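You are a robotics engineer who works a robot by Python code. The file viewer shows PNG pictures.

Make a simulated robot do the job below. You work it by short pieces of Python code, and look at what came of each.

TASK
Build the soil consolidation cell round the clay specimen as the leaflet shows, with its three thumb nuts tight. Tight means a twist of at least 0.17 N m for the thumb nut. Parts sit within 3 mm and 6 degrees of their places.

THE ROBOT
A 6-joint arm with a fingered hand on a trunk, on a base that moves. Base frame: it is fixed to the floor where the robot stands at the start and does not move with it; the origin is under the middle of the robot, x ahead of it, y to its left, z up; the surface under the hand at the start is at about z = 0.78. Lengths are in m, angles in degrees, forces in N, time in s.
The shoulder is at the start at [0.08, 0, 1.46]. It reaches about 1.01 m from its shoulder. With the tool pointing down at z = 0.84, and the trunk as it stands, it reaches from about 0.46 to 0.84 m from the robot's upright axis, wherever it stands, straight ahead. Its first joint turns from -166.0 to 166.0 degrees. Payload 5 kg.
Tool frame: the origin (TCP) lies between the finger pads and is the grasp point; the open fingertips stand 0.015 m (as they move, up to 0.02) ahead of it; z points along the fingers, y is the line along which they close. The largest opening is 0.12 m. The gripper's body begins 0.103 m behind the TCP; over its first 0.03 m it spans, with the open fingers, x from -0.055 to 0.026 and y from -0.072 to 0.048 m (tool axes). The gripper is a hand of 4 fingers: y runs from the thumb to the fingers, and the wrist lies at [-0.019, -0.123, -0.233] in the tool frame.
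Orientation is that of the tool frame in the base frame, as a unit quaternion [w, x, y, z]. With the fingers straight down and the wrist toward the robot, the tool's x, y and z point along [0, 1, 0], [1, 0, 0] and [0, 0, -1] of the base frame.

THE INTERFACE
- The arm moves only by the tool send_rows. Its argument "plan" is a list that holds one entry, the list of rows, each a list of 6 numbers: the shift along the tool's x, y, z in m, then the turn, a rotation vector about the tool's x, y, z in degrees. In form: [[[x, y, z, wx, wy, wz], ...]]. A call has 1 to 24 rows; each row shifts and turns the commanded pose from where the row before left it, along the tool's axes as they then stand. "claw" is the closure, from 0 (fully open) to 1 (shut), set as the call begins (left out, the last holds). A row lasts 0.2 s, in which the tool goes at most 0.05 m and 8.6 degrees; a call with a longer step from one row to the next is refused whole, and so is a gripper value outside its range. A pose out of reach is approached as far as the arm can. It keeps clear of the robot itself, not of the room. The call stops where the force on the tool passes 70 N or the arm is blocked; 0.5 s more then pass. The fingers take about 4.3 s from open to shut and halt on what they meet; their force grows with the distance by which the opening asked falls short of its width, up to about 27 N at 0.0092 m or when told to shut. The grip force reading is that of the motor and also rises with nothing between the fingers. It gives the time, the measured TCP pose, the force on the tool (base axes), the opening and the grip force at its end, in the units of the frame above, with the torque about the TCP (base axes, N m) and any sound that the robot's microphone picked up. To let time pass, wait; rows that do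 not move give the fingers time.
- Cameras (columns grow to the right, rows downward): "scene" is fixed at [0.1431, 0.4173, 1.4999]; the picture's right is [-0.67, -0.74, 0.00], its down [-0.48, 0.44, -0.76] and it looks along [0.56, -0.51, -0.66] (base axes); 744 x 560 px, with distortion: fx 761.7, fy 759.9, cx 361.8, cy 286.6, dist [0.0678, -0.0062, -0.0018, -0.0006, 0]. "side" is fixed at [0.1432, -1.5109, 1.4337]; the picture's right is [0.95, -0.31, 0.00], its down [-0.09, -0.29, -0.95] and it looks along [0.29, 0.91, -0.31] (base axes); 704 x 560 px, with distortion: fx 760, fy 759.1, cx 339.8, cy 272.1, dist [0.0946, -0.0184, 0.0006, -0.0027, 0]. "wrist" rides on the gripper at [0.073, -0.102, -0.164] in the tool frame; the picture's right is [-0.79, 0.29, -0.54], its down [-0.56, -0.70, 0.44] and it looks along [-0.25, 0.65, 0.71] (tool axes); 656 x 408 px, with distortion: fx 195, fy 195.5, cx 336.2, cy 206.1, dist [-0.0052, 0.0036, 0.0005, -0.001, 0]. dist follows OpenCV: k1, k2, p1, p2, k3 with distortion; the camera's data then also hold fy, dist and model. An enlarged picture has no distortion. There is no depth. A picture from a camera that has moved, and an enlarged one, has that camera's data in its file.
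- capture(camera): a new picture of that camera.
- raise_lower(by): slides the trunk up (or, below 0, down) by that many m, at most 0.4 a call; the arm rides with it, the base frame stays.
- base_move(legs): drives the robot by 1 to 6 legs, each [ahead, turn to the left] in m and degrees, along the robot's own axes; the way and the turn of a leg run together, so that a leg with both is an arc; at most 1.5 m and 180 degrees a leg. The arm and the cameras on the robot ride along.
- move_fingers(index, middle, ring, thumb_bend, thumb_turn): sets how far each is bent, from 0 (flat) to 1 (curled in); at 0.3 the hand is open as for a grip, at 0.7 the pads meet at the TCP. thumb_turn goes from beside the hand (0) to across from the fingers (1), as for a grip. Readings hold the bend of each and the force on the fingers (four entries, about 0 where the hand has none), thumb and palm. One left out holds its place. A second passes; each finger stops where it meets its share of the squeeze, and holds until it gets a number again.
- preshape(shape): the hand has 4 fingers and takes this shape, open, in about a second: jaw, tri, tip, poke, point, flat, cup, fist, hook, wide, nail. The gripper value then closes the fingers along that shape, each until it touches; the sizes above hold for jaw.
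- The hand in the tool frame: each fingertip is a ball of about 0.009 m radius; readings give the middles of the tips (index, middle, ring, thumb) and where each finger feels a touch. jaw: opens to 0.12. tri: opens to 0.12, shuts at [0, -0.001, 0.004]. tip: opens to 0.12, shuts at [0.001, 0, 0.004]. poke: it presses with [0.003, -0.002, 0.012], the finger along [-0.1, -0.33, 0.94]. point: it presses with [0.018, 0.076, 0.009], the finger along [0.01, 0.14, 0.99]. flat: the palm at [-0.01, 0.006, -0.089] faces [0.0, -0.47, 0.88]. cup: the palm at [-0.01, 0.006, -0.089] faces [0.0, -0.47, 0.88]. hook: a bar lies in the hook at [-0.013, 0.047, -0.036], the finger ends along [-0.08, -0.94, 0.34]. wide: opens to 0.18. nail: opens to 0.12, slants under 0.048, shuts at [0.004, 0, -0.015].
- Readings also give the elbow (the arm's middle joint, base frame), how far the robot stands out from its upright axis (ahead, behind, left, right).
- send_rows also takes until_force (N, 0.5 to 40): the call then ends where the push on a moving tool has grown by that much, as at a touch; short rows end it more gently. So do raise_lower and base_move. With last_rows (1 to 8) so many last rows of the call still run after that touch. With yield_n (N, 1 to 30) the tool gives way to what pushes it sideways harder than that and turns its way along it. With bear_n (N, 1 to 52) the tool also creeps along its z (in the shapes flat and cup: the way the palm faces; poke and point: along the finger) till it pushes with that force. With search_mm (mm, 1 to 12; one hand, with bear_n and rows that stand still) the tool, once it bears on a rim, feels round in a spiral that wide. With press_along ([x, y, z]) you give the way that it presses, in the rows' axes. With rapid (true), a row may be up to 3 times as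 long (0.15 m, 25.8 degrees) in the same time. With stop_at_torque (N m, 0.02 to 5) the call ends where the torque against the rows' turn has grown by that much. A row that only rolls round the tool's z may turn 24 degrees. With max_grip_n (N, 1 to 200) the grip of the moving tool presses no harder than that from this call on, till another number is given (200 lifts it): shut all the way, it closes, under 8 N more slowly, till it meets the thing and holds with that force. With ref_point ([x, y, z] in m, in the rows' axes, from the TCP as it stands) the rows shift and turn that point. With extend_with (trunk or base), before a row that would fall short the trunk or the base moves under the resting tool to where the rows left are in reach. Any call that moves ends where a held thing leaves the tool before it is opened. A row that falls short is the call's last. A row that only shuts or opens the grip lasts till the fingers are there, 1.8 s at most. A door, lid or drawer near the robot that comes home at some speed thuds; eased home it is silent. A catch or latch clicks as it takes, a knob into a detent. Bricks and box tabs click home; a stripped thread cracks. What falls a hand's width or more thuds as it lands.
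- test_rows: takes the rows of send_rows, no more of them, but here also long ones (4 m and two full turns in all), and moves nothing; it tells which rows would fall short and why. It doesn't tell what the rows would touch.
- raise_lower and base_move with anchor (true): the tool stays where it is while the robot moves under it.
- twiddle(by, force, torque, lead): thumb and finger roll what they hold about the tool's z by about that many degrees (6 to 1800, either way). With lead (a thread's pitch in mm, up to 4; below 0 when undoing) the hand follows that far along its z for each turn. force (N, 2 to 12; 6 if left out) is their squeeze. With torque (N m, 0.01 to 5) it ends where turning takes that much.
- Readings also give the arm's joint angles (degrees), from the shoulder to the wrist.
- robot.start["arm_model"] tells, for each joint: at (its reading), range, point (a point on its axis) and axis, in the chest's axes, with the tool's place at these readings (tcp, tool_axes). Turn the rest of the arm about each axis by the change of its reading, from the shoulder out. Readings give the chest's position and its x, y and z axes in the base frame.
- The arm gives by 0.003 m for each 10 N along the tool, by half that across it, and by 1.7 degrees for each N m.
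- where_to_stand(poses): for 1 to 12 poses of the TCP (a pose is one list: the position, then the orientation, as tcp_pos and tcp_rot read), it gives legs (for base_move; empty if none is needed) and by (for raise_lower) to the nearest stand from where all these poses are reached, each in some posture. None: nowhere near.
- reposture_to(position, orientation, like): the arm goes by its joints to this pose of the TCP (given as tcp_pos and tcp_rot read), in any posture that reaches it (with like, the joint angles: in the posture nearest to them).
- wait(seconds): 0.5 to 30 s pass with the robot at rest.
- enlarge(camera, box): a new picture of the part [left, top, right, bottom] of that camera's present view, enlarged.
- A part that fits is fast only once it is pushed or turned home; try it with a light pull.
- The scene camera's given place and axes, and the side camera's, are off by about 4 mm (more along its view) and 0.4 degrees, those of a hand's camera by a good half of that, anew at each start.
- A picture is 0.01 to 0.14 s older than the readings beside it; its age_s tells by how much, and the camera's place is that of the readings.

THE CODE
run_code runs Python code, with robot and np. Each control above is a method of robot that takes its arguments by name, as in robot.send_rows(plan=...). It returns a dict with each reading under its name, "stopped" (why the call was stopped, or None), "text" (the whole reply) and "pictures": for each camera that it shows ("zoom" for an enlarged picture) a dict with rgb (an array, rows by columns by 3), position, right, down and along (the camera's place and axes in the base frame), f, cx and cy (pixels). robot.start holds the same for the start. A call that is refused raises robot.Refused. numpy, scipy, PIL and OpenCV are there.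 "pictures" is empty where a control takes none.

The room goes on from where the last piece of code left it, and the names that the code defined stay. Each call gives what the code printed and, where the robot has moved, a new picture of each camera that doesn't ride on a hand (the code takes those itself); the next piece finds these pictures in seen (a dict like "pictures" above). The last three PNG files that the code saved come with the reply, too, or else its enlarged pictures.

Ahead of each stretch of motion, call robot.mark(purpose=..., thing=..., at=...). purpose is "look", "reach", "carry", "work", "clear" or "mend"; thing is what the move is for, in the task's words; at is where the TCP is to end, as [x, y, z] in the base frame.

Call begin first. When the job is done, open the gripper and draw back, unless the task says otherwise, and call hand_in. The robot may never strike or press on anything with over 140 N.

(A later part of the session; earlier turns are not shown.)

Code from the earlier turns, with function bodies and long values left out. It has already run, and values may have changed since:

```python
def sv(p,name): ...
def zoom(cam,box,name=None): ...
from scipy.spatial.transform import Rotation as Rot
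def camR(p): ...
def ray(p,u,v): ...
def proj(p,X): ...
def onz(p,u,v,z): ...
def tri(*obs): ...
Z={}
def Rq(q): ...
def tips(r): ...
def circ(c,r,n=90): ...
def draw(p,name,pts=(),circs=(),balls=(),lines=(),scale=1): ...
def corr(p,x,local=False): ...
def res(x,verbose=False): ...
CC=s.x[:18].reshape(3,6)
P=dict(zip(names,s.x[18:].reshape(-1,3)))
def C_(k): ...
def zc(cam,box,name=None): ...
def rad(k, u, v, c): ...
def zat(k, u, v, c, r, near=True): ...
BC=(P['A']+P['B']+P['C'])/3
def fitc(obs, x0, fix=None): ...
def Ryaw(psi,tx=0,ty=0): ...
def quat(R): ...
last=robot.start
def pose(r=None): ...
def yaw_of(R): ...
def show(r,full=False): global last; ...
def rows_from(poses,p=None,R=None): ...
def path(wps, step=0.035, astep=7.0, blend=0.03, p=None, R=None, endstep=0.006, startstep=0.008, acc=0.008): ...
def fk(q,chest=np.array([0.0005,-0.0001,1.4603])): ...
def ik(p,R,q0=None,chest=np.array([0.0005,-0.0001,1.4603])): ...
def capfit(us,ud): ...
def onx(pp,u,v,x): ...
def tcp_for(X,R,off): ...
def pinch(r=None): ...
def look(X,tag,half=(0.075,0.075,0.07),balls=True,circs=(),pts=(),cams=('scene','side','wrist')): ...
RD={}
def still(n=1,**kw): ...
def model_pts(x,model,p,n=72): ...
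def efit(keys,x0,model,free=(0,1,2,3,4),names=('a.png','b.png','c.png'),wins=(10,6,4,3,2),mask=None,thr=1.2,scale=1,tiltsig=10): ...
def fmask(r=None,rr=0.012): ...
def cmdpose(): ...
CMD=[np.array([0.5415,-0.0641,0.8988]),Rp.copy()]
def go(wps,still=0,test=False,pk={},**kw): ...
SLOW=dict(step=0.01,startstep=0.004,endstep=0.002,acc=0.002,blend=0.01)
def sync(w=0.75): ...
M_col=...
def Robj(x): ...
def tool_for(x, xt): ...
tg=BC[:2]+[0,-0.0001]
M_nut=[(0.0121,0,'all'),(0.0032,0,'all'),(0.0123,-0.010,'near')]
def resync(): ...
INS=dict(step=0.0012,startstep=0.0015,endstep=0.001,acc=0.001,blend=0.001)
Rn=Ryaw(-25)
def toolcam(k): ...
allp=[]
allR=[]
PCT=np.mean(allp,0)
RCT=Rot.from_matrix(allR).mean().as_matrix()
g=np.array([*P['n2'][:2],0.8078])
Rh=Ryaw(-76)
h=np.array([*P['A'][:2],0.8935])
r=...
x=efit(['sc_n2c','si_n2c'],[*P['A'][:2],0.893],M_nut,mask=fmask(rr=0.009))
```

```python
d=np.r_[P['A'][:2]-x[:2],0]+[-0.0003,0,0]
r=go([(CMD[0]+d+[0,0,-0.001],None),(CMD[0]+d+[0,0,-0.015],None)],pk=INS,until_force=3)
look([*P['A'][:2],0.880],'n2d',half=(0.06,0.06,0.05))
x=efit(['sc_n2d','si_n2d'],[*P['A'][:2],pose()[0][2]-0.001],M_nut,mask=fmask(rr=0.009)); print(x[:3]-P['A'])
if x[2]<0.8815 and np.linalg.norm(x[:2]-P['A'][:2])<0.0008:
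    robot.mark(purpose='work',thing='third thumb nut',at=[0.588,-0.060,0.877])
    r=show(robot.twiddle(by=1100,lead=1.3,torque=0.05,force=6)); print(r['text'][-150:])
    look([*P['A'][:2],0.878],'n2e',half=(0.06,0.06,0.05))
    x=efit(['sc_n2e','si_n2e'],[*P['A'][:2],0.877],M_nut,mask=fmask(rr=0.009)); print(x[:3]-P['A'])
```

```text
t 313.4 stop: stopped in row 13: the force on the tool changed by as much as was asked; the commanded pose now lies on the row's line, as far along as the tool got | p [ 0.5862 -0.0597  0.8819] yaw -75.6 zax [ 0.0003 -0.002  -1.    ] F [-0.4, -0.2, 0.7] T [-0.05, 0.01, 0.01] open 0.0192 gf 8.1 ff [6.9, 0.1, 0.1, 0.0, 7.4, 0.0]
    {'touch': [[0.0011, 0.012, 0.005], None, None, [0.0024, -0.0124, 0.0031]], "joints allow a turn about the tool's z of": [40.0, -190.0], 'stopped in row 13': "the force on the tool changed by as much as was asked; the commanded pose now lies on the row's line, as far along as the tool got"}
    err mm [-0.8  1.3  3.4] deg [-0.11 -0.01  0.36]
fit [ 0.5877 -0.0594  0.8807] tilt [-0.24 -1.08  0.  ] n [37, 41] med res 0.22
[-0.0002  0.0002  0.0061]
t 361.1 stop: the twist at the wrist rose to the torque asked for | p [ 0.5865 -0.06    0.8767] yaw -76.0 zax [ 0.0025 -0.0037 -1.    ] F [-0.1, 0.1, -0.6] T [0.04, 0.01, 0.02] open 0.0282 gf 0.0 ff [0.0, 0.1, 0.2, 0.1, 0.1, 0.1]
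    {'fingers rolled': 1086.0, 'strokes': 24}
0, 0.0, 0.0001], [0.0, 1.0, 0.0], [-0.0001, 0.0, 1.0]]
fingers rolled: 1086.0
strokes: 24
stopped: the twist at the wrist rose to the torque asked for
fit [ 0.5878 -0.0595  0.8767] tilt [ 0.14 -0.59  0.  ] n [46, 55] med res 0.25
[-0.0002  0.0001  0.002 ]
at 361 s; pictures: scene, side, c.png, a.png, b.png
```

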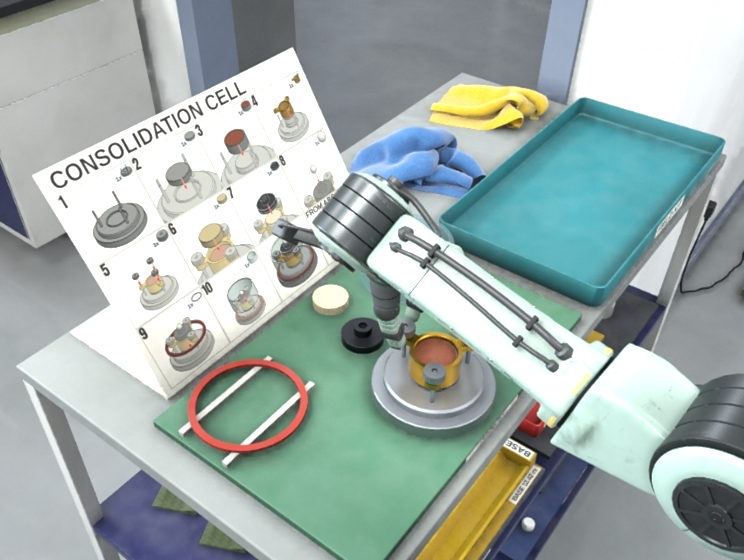

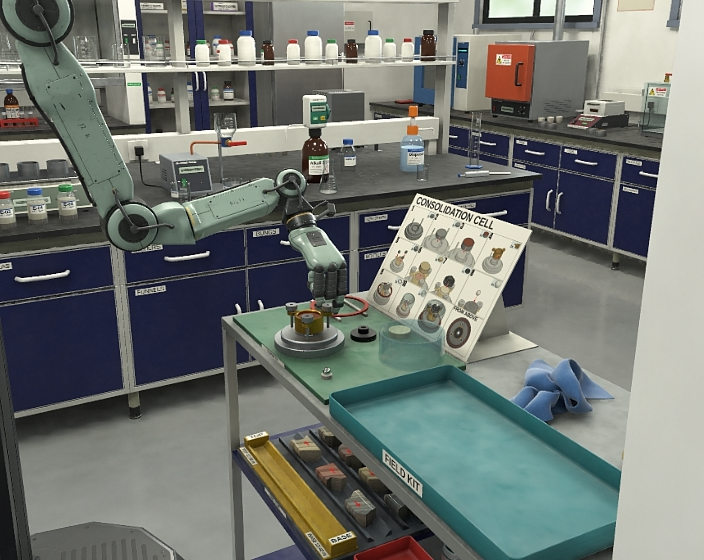

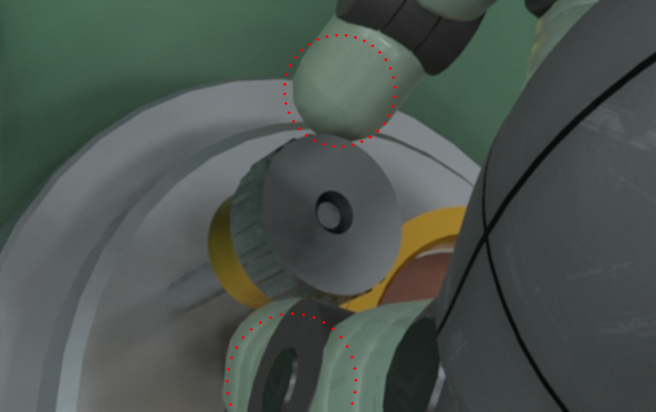

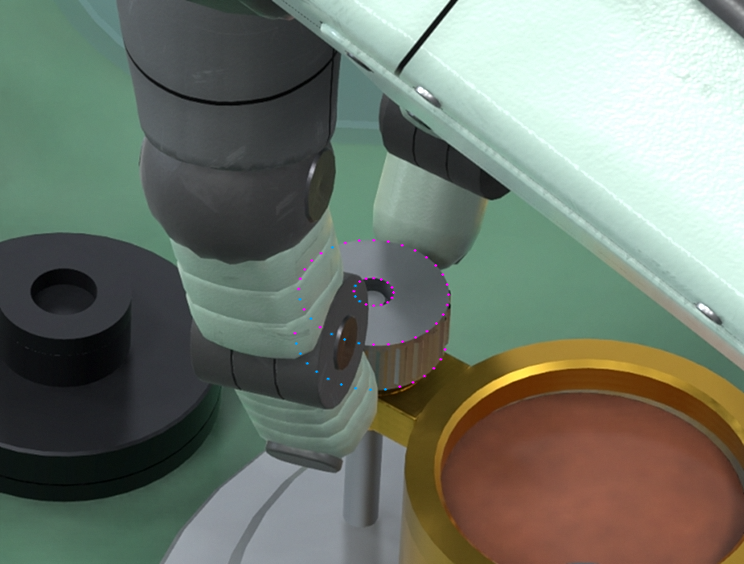

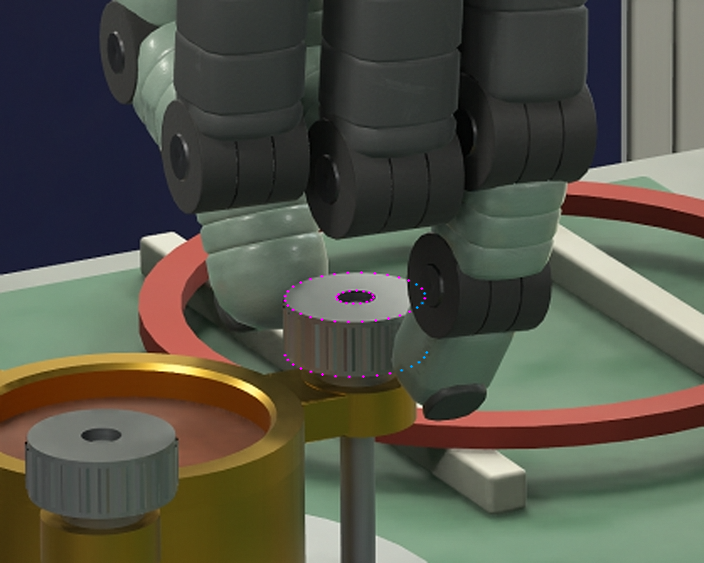

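```python
resync(); print(CMD[0], onz(toolcam('wr_n2e'),334,212,0.0))
def roll(deg,per=3.0,tq=0.26,ref=None):
    n=int(round(abs(deg)/per)); kw={}
    if tq: kw['stop_at_torque']=tq
    if ref is not None: kw['ref_point']=[float(v) for v in ref]
    r=show(robot.send_rows(plan=[[[0,0,0,0,0,deg/n]]*n],**kw))
    CMD[1]=Rot.from_rotvec([0,0,np.radians(yaw_of(pose()[1])-yaw_of(CMD[1]) if r['stopped'] else -deg)]).as_matrix()@CMD[1]
    return r
g=np.array([0.5873,-0.0597,0.8762])
r=go([(g,Ryaw(-55))],pk=dict(startstep=0.02,endstep=0.02,acc=0.015),claw=0.72)
r=still(2,claw=1.0,max_grip_n=25); print(r['fingertips'])
look([*P['A'][:2],0.878],'n2f',half=(0.05,0.05,0.04),cams=('side',))
r=roll(51); print(r['fingertips'])
look([*P['A'][:2],0.878],'n2g',half=(0.05,0.05,0.04))
x=efit(['sc_n2g','si_n2g'],[*P['A'][:2],0.8766],M_nut,mask=fmask(rr=0.009),wins=(4,3,2)); print(x[:3]-P['A'])
```

```text
[ 0.5866 -0.0604  0.8768] [ 0.0007 -0.0009  0.    ]
t 362.5 stop: None | p [ 0.5881 -0.0596  0.876 ] yaw -55.1 zax [ 0.  0. -1.] F [-0.7, 1.1, 0.2] T [-0.02, 0.01, 0.02] open 0.0333 gf 0.0 ff [0.1, 0.1, 0.0, 0.1, 0.1, 0.0]
    {"joints allow a turn about the tool's z of": [60.0, -170.0]}
    err mm [ 0.8  0.1 -0.2] deg [-0.    0.   -0.09]
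t 364.2 stop: None | p [ 0.5881 -0.06    0.8767] yaw -55.1 zax [ 0.  0. -1.] F [1.5, 1.2, -0.3] T [-0.01, -0.04, -0.08] open 0.016 gf 24.9 ff [20.4, 0.1, 0.0, 0.0, 20.8, 0.1]
    {'mean force': [0.8, -0.05, 0.17], 'touch': [[0.007, 0.0088, 0.0045], None, None, [-0.0028, -0.012, 0.0033]], "joints allow a turn about the tool's z of": [60.0, -170.0]}
[[0.01, 0.0139, 0.0052], [-0.0108, -0.0052, -0.0661], [-0.0326, -0.0066, -0.0734], [-0.0022, -0.0196, 0.0037]]
t 368.5 stop: None | p [ 0.5962 -0.0636  0.8777] yaw -105.6 zax [ 0.0136 -0.0039 -0.9999] F [20.3, -11.9, -0.6] T [-0.06, -0.1, 0.07] open 0.0067 gf 25.2 ff [38.9, 0.0, 0.1, 0.0, 0.1, 0.1]
    {'touch': [[0.0031, 0.0052, 0.0023], None, None, None], "joints allow a turn about the tool's z of": [10.0, -220.0]}
[[0.0047, 0.0061, 0.0044], [-0.0108, -0.0028, -0.0688], [-0.0332, -0.0055, -0.0779], [0.0094, 0.0013, -0.0017]]
fit [ 0.5876 -0.0592  0.8765] tilt [-0.01 -0.84  0.  ] n [52, 48] med res 0.29
[-0.0003  0.0004  0.0018]
at 368 s; pictures: scene, side, c.png, a.png, b.png
```

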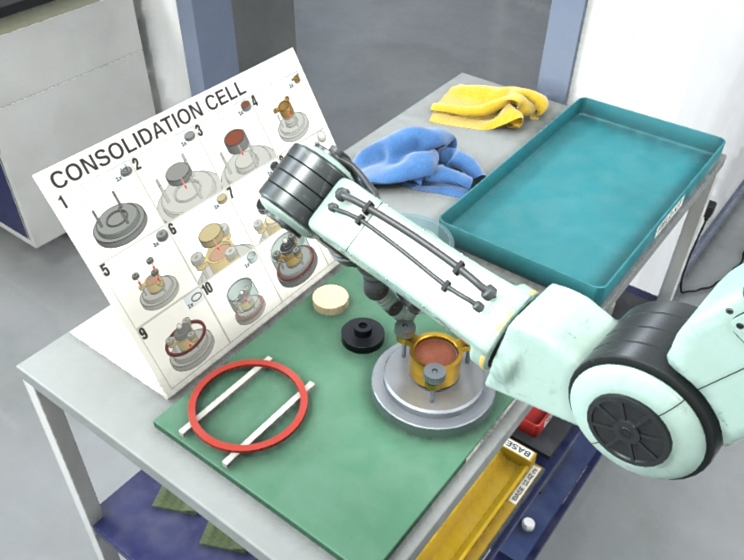

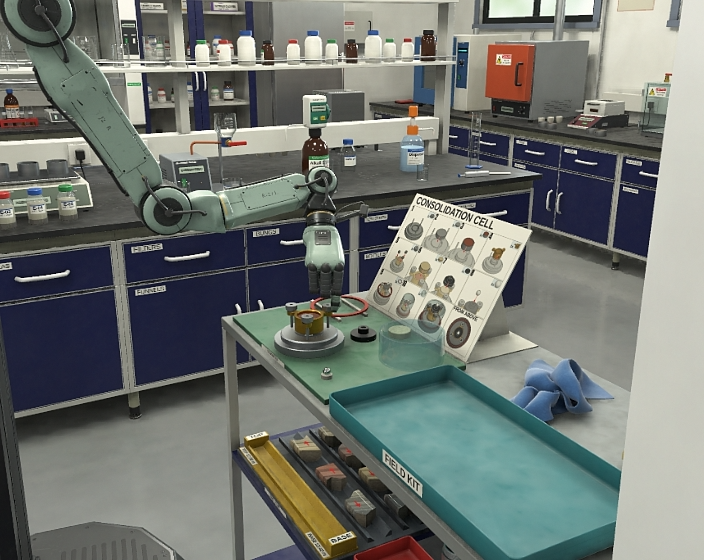

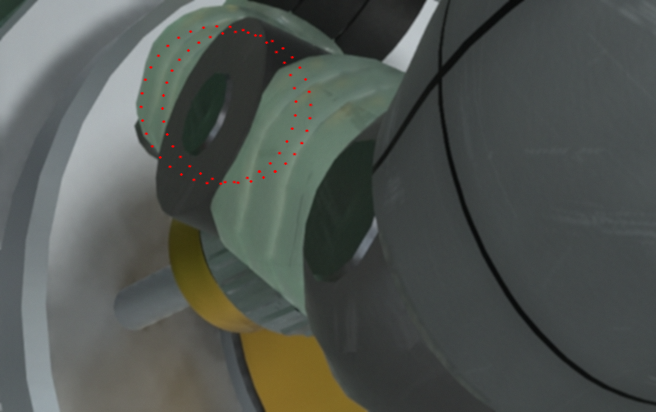

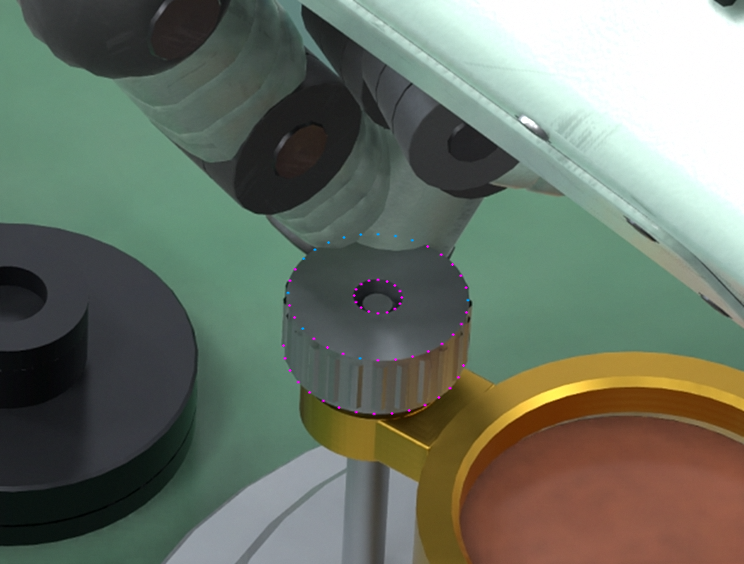

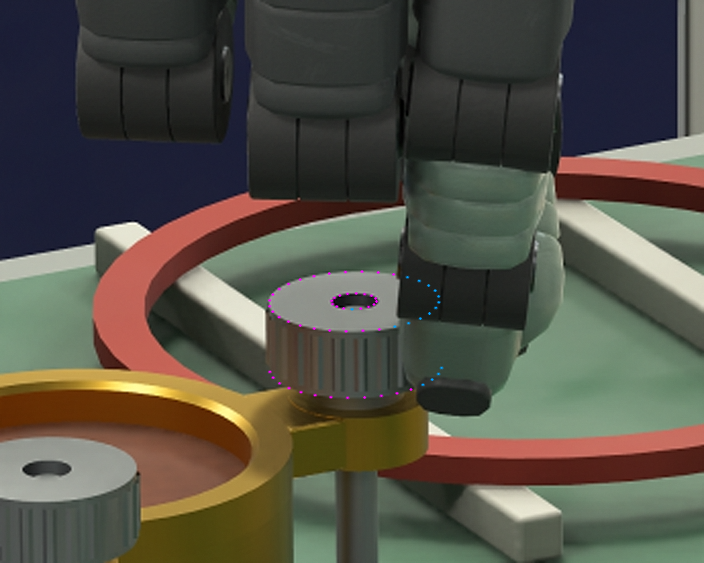

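```python
robot.mark(purpose='mend',thing='third thumb nut',at=[0.588,-0.060,0.876])
r=go([(CMD[0]+[0.009,-0.004,0],None)],pk=dict(step=0.006,startstep=0.006,endstep=0.006,acc=0.004),claw=0.70,still=3)
print(r['fingertips'],r['bend'])
look([*P['A'][:2],0.878],'n2h',half=(0.06,0.06,0.05))
x=efit(['sc_n2h','si_n2h'],[*P['A'][:2],0.8766],M_nut,mask=fmask(rr=0.009),wins=(4,3,2)); print(x[:3]-P['A'])
```

```text
t 369.8 stop: None | p [ 0.5955 -0.0628  0.8754] yaw -105.9 zax [ 0.004  -0.0006 -1.    ] F [0.5, -1.2, -0.7] T [0.02, 0.01, 0.02] open 0.0369 gf 0.0 ff [0.0, 0.0, 0.0, 0.0, 0.0, 0.1]
    {'mean force': [-0.27, -0.05, -0.09], "joints allow a turn about the tool's z of": [10.0, -230.0]}
    err mm [-0.8  0.9 -0.8] deg [-0.03 -0.23  0.13]
[[0.0004, 0.0279, 0.0048], [-0.0105, -0.005, -0.0554], [-0.0327, -0.0072, -0.0658], [-0.0013, -0.0289, 0.0036]] [0.57, 0.93, 0.95, 0.58, 1.0]
fit [ 0.5876 -0.0591  0.8767] tilt [-0.36 -0.92  0.  ] n [64, 53] med res 0.26
[-0.0003  0.0005  0.002 ]
at 370 s; pictures: scene, side, c.png, a.png, b.png
```

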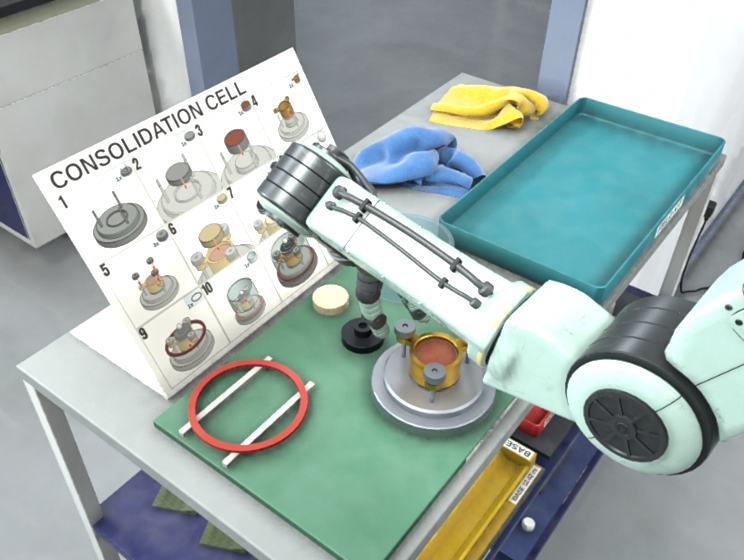

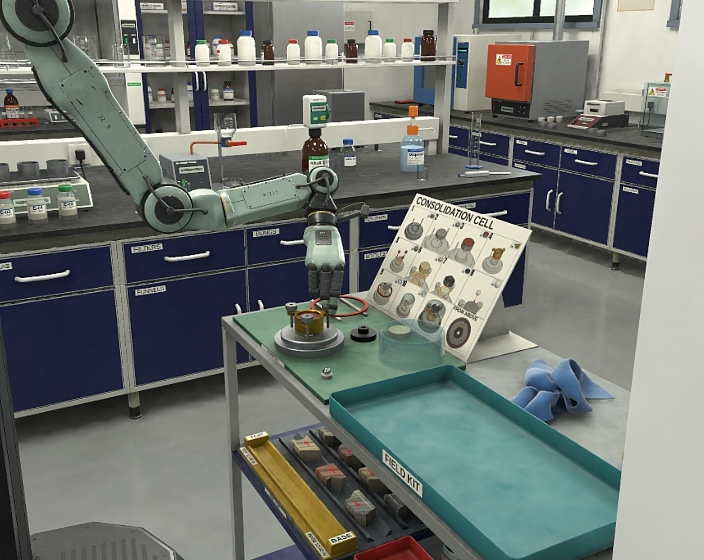

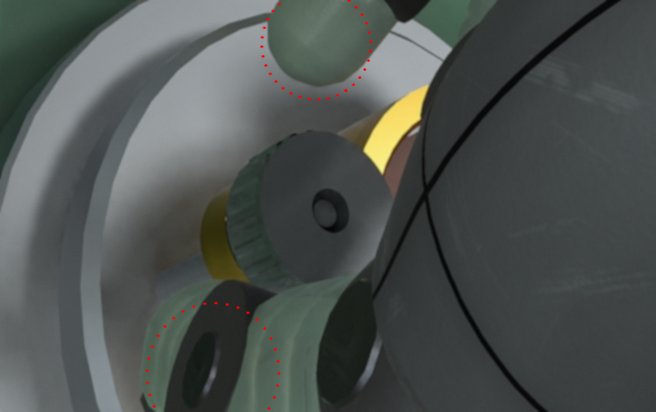

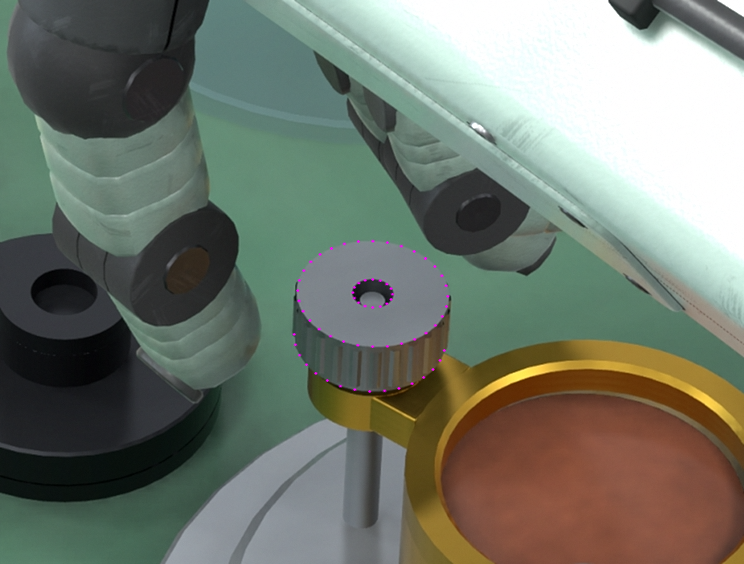

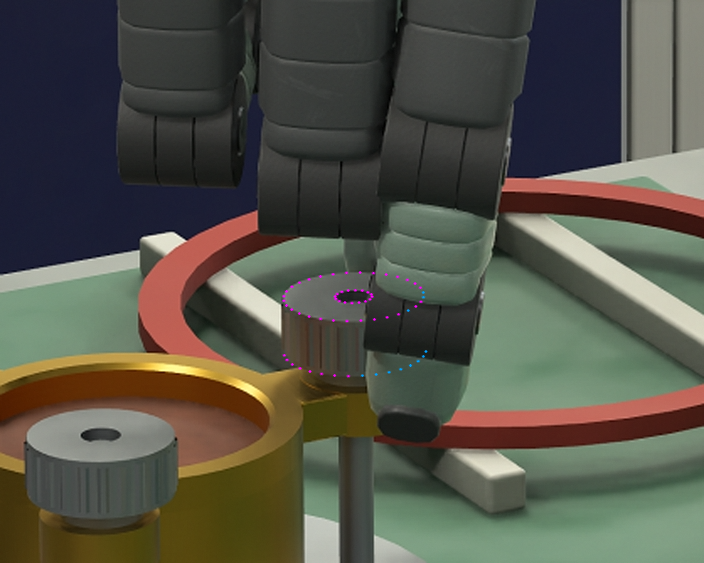

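```python
r=go([(CMD[0]+[0,0,0.022],None),([0.5877,-0.0593,0.905],Ryaw(-55))],pk=dict(step=0.012,startstep=0.005,endstep=0.005,acc=0.005,blend=0.008))
r=show(robot.preshape(shape='tri')); print(r['fingertips'])
r=still(1,claw=0.70); print(r['fingertips'])
look([*P['A'][:2],0.89],'n2i',half=(0.08,0.08,0.07))
```

```text
t 372.4 stop: None | p [ 0.5877 -0.0597  0.9054] yaw -54.8 zax [ 0.0001  0.0063 -1.    ] F [-0.1, 0.3, 0.4] T [0.0, 0.03, -0.03] open 0.037 gf 0.1 ff [0.1, 0.1, 0.0, 0.0, 0.0, 0.0]
    {"joints allow a turn about the tool's z of": [50.0, -160.0]}
    err mm [ 0.  -0.4  0.4] deg [ 0.36 -0.01  0.17]
t 373.3 stop: None | p [ 0.5879 -0.0596  0.9052] yaw -54.8 zax [ 0.0007  0.0044 -1.    ] F [0.5, -0.1, -0.3] T [-0.01, 0.03, 0.0] open 0.1105 gf 0.1 ff [0.1, 0.0, 0.0, 0.0, 0.0, 0.1]
[[0.0113, 0.0676, 0.0044], [-0.0128, 0.064, 0.0051], [-0.0327, -0.0072, -0.0658], [0.0002, -0.0694, 0.002]]
t 375.9 stop: None | p [ 0.5879 -0.0596  0.9052] yaw -54.9 zax [ 0.0039  0.0075 -1.    ] F [1.2, 0.1, 0.1] T [0.0, 0.0, 0.03] open 0.0334 gf 0.0 ff [0.0, 0.0, 0.1, 0.1, 0.1, 0.1]
    {'mean force': [-0.09, 0.08, 0.03], "joints allow a turn about the tool's z of": [50.0, -160.0]}
[[0.0124, 0.0271, 0.0042], [-0.0114, 0.0275, 0.0045], [-0.0327, -0.0072, -0.0658], [0.0004, -0.027, 0.0031]]
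at 376 s; pictures: scene, side, a.png, b.png, c.png
```

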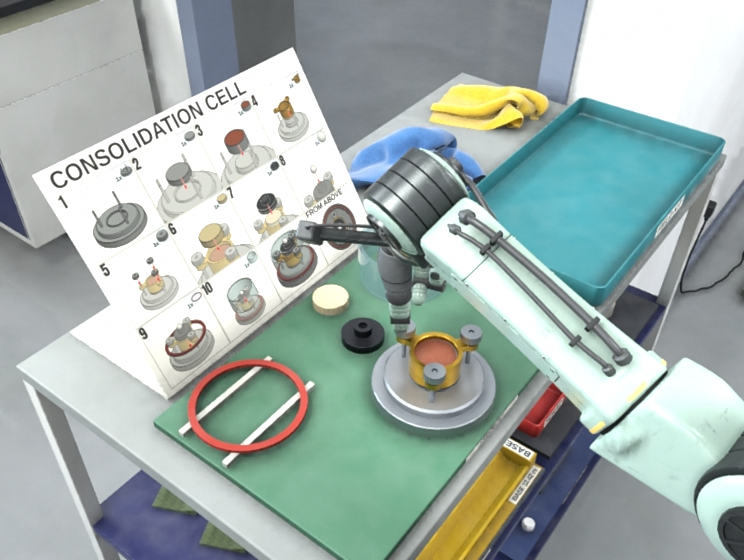

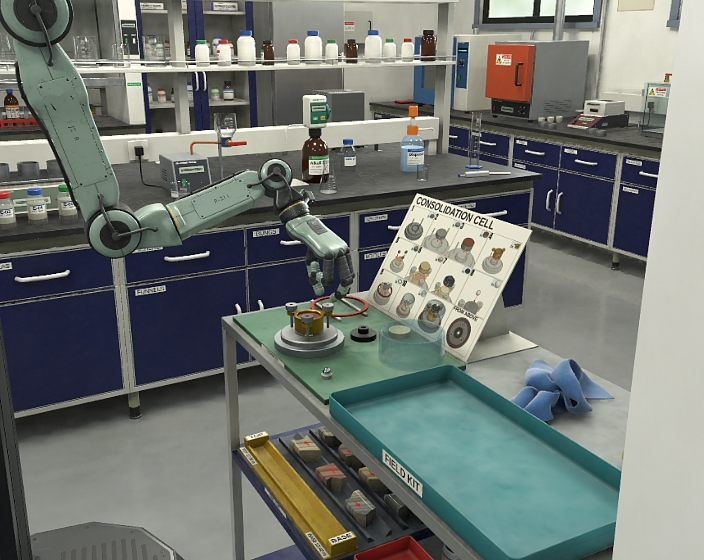

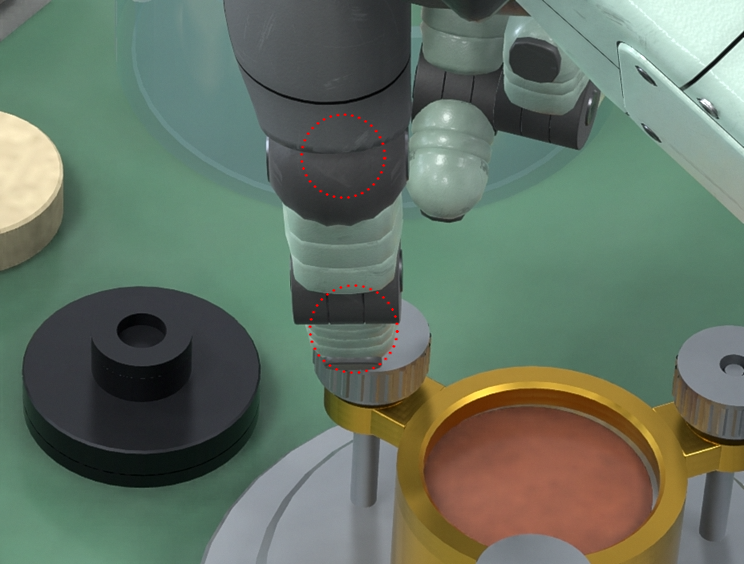

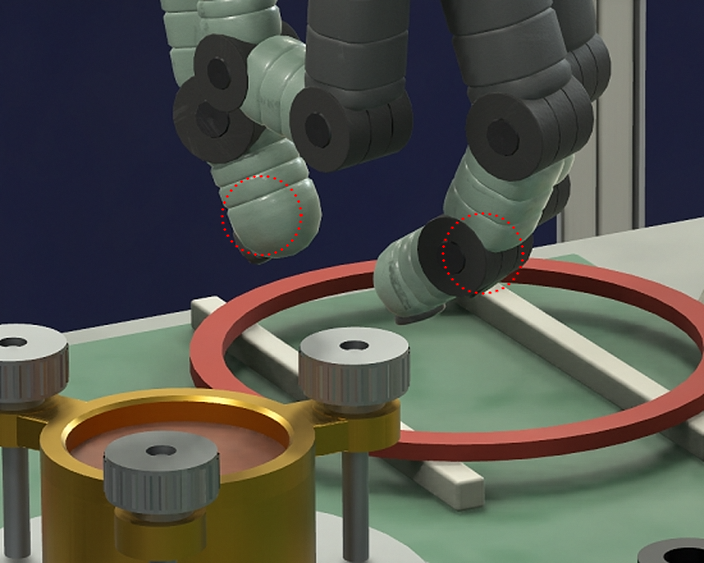

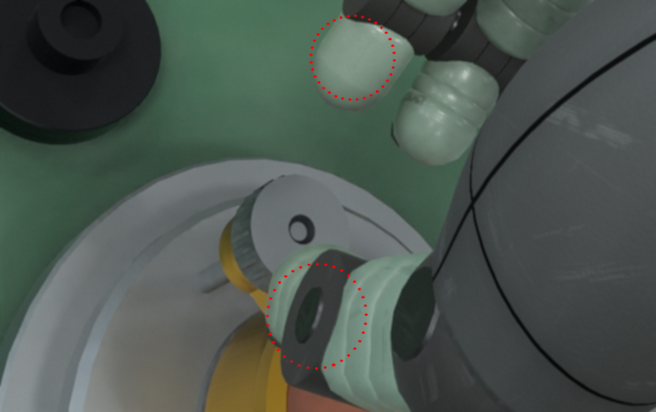

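```python
NA=np.array([0.5877,-0.0593,0.8767]); NB=np.array([0.5283,-0.1093,0.8764]); NC=np.array([0.5147,-0.0327,0.8766])
robot.mark(purpose='work',thing='third thumb nut',at=[0.588,-0.060,0.876])
REF=np.array([0.0003,0.0015,0])
g=np.array([*NA[:2],0.8760])-CMD[1]@REF
r=go([(g+[0,0,0.015],None),(g,None)],pk=SLOW,until_force=3)
assert not r['stopped']
r=still(3,claw=1.0,max_grip_n=18); print(r['fingertips'])
look([*P['A'][:2],0.878],'n2j',half=(0.05,0.05,0.04))
```

```text
t 377.7 stop: None | p [ 0.5858 -0.0585  0.8772] yaw -54.8 zax [ 0.0045  0.0056 -1.    ] F [-0.1, -0.3, 0.0] T [-0.01, 0.02, 0.01] open 0.034 gf 0.1 ff [0.0, 0.0, 0.0, 0.1, 0.0, 0.0]
    {"joints allow a turn about the tool's z of": [60.0, -170.0]}
    err mm [-0.8 -0.3  1.2] deg [ 0.32 -0.26  0.17]
t 379.6 stop: None | p [ 0.5859 -0.0587  0.877 ] yaw -54.8 zax [ 0.0045  0.0056 -1.    ] F [0.4, -0.7, -1.0] T [-0.01, -0.08, -0.03] open 0.0133 gf 12.9 ff [7.7, 5.5, 0.1, 0.0, 12.0, 0.0]
    {'mean force': [0.21, -0.58, -0.03], 'touch': [[0.0083, 0.0102, 0.0055], [-0.0065, 0.0114, 0.0047], None, [0.0007, -0.0112, 0.0036]], "joints allow a turn about the tool's z of": [60.0, -170.0]}
[[0.0121, 0.0149, 0.0059], [-0.0112, 0.0155, 0.0051], [-0.0321, -0.0075, -0.0746], [-0.0001, -0.0181, 0.0028]]
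at 380 s; pictures: scene, side, a.png, b.png, c.png
```

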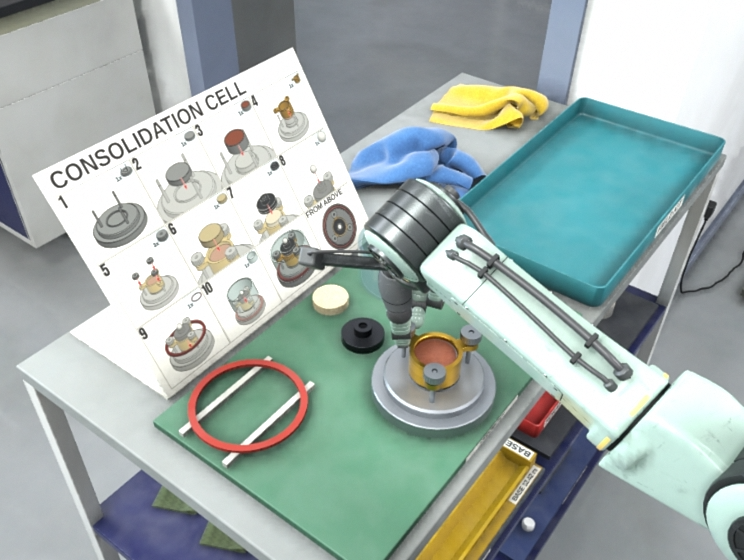

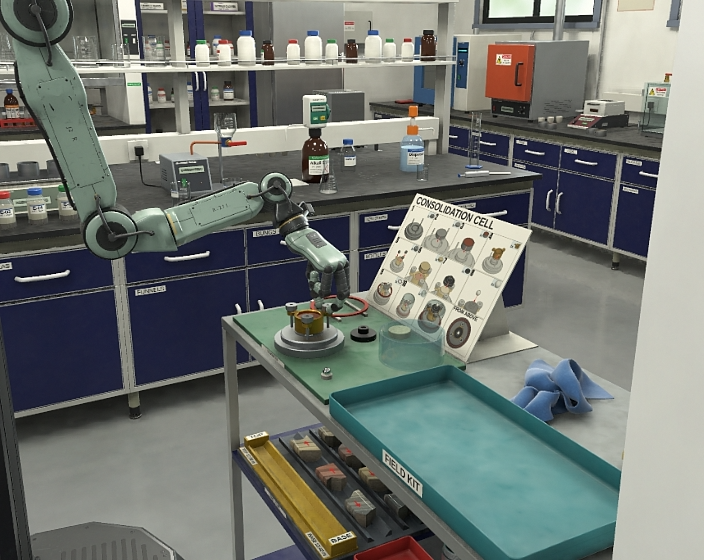

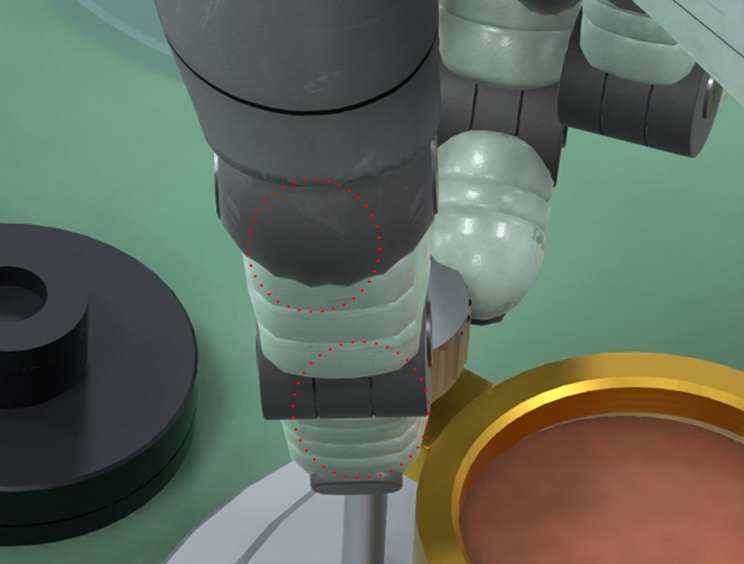

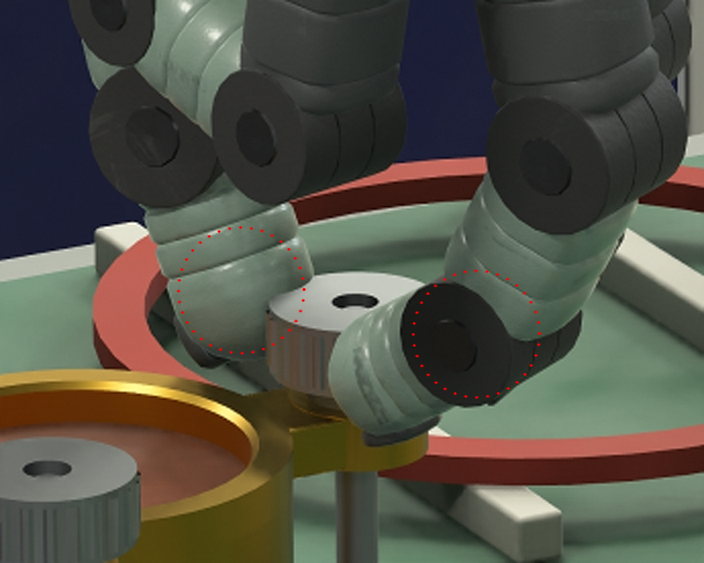

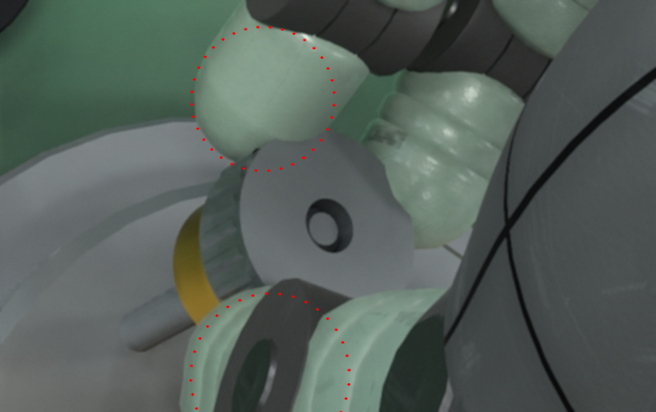

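```python
REF=np.array([0.0005,0.001,0])
for i in range(3):
    r=roll(12,per=2.0,tq=0.25,ref=REF); print(r['fingertips'])
    if r['stopped'] or r['ft_torque'][2]>0.12 or np.hypot(*r['wrist_force'][:2])>5: break
look([*P['A'][:2],0.878],'n2k',half=(0.05,0.05,0.04))
```

```text
t 381.3 stop: None | p [ 0.5866 -0.0587  0.8763] yaw -66.7 zax [ 0.0074  0.0036 -1.    ] F [3.2, -0.4, -0.1] T [-0.02, -0.09, 0.06] open 0.0126 gf 18.1 ff [10.1, 7.1, 0.1, 0.0, 12.9, 0.1]
    {'touch': [[0.0076, 0.0102, 0.0052], [-0.0068, 0.0122, 0.0045], None, [-0.0014, -0.0102, 0.0026]], "joints allow a turn about the tool's z of": [50.0, -180.0]}
[[0.0133, 0.0136, 0.0058], [-0.0113, 0.0178, 0.005], [-0.0329, -0.0058, -0.0781], [-0.0001, -0.0181, 0.0028]]
t 383.1 stop: None | p [ 0.5904 -0.0572  0.8768] yaw -78.5 zax [ 0.0014  0.0062 -1.    ] F [5.7, 1.5, -0.3] T [0.03, 0.0, 0.15] open 0.013 gf 17.8 ff [14.5, 11.0, 0.0, 0.0, 17.2, 0.0]
    {'touch': [[0.0074, 0.0097, 0.005], [-0.0089, 0.0122, 0.0044], None, [-0.0003, -0.0096, 0.0033]], "joints allow a turn about the tool's z of": [30.0, -200.0]}
[[0.0124, 0.0139, 0.0045], [-0.0113, 0.0178, 0.005], [-0.0329, -0.0058, -0.0781], [-0.0011, -0.0164, 0.0032]]
at 383 s; pictures: scene, side, a.png, b.png, c.png
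```

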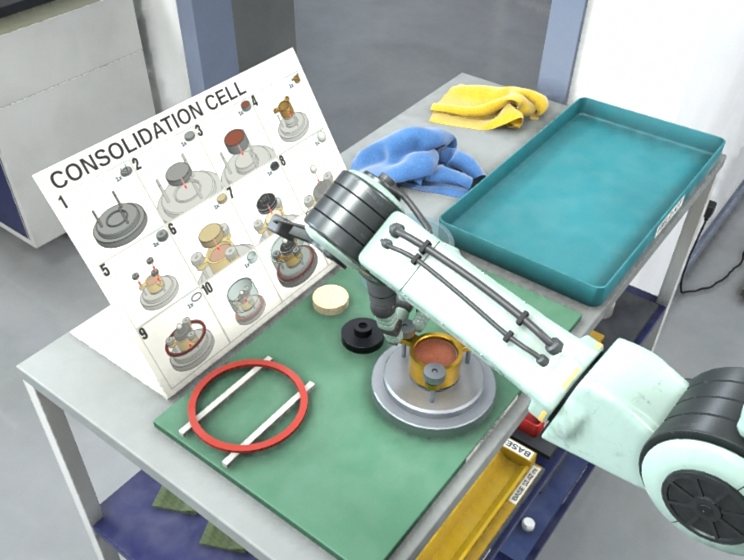

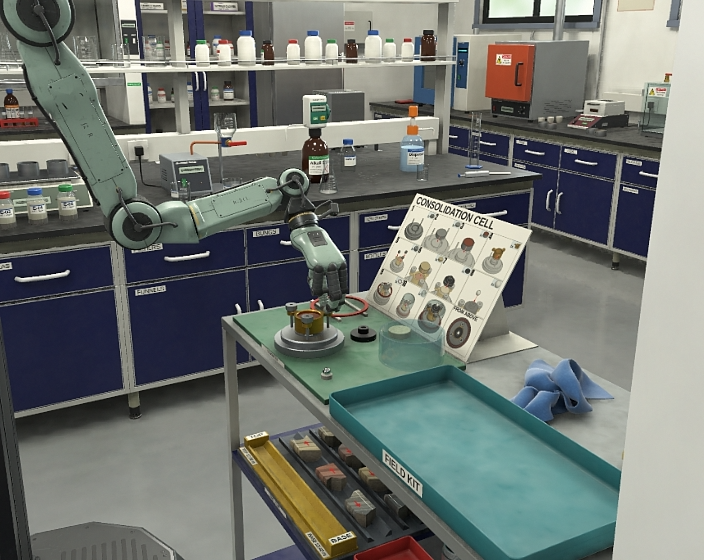

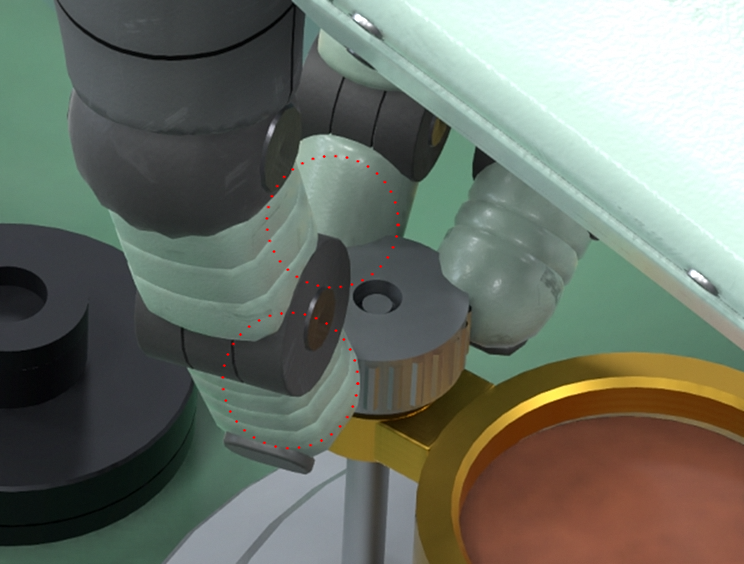

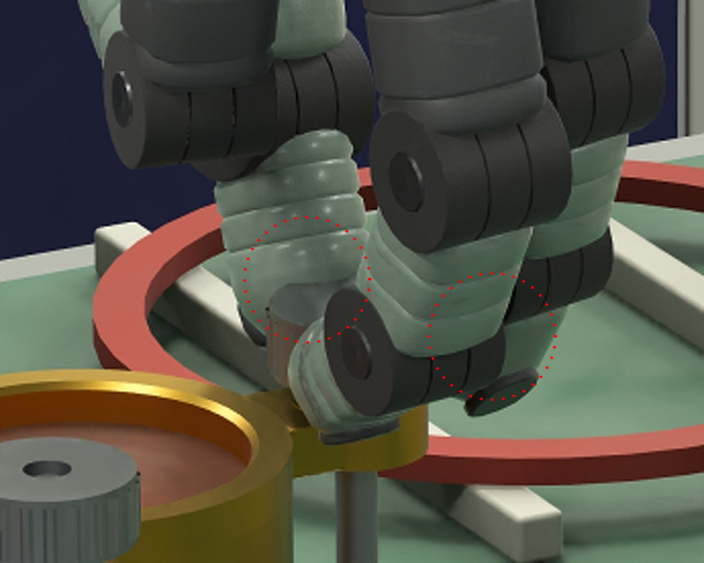

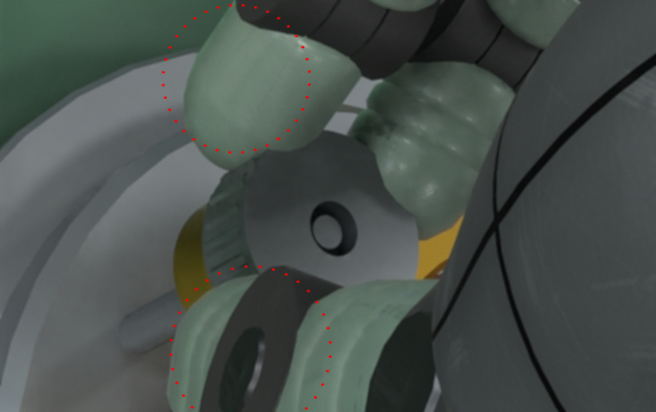

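```python
for i in range(3):
    r=roll(6,per=1.5,tq=max(0.05,0.28-last['ft_torque'][2]),ref=REF); print(r['fingertips'])
    if r['stopped'] or r['ft_torque'][2]>0.24 or np.hypot(*r['wrist_force'][:2])>10: break
look([*P['A'][:2],0.878],'n2l',half=(0.05,0.05,0.04))
```

```text
t 384.2 stop: None | p [ 0.5907 -0.0572  0.8768] yaw -84.4 zax [ 0.0079  0.0024 -1.    ] F [6.3, 0.2, -0.7] T [-0.02, -0.04, 0.18] open 0.013 gf 17.8 ff [15.3, 11.4, 0.0, 0.0, 16.8, 0.0]
    {'touch': [[0.0069, 0.0097, 0.0051], [-0.008, 0.0124, 0.0047], None, [0.0002, -0.0101, 0.0035]], "joints allow a turn about the tool's z of": [30.0, -200.0]}
[[0.0124, 0.0139, 0.0045], [-0.0113, 0.0178, 0.005], [-0.0329, -0.0058, -0.0781], [-0.0011, -0.0164, 0.0032]]
t 385.1 stop: None | p [ 0.5893 -0.058   0.8756] yaw -90.2 zax [ 0.006  0.006 -1.   ] F [7.7, -1.4, -0.4] T [-0.04, -0.04, 0.22] open 0.013 gf 18.3 ff [15.8, 11.3, 0.0, 0.1, 17.3, 0.0]
    {'touch': [[0.0071, 0.0094, 0.0052], [-0.0073, 0.0121, 0.0058], None, [-0.0002, -0.0098, 0.0028]], "joints allow a turn about the tool's z of": [20.0, -210.0]}
[[0.0124, 0.0139, 0.0045], [-0.0113, 0.0178, 0.005], [-0.0329, -0.0058, -0.0781], [-0.0012, -0.0172, 0.0023]]
t 386.6 stop: stopped in row 4: the torque grew by the amount asked; the commanded pose is now the measured one | p [ 0.5914 -0.0577  0.8771] yaw -95.8 zax [ 0.0118 -0.0046 -0.9999] F [2.9, -1.3, 0.5] T [-0.06, -0.08, 0.23] open 0.013 gf 18.1 ff [8.4, 16.8, 0.1, 0.0, 15.8, 0.1]
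    {'touch': [[0.0073, 0.0089, 0.005], [-0.0105, 0.014, 0.0091], None, [-0.0001, -0.0096, 0.0032]], "joints allow a turn about the tool's z of": [20.0, -210.0], 'stopped in row 4': 'the torque grew by the amount asked; the commanded pose is now the measured one'}
[[0.0126, 0.0117, 0.0052], [-0.0109, 0.0173, 0.0044], [-0.0329, -0.0058, -0.0781], [-0.0012, -0.0172, 0.0023]]
at 387 s; pictures: scene, side, a.png, b.png, c.png
```

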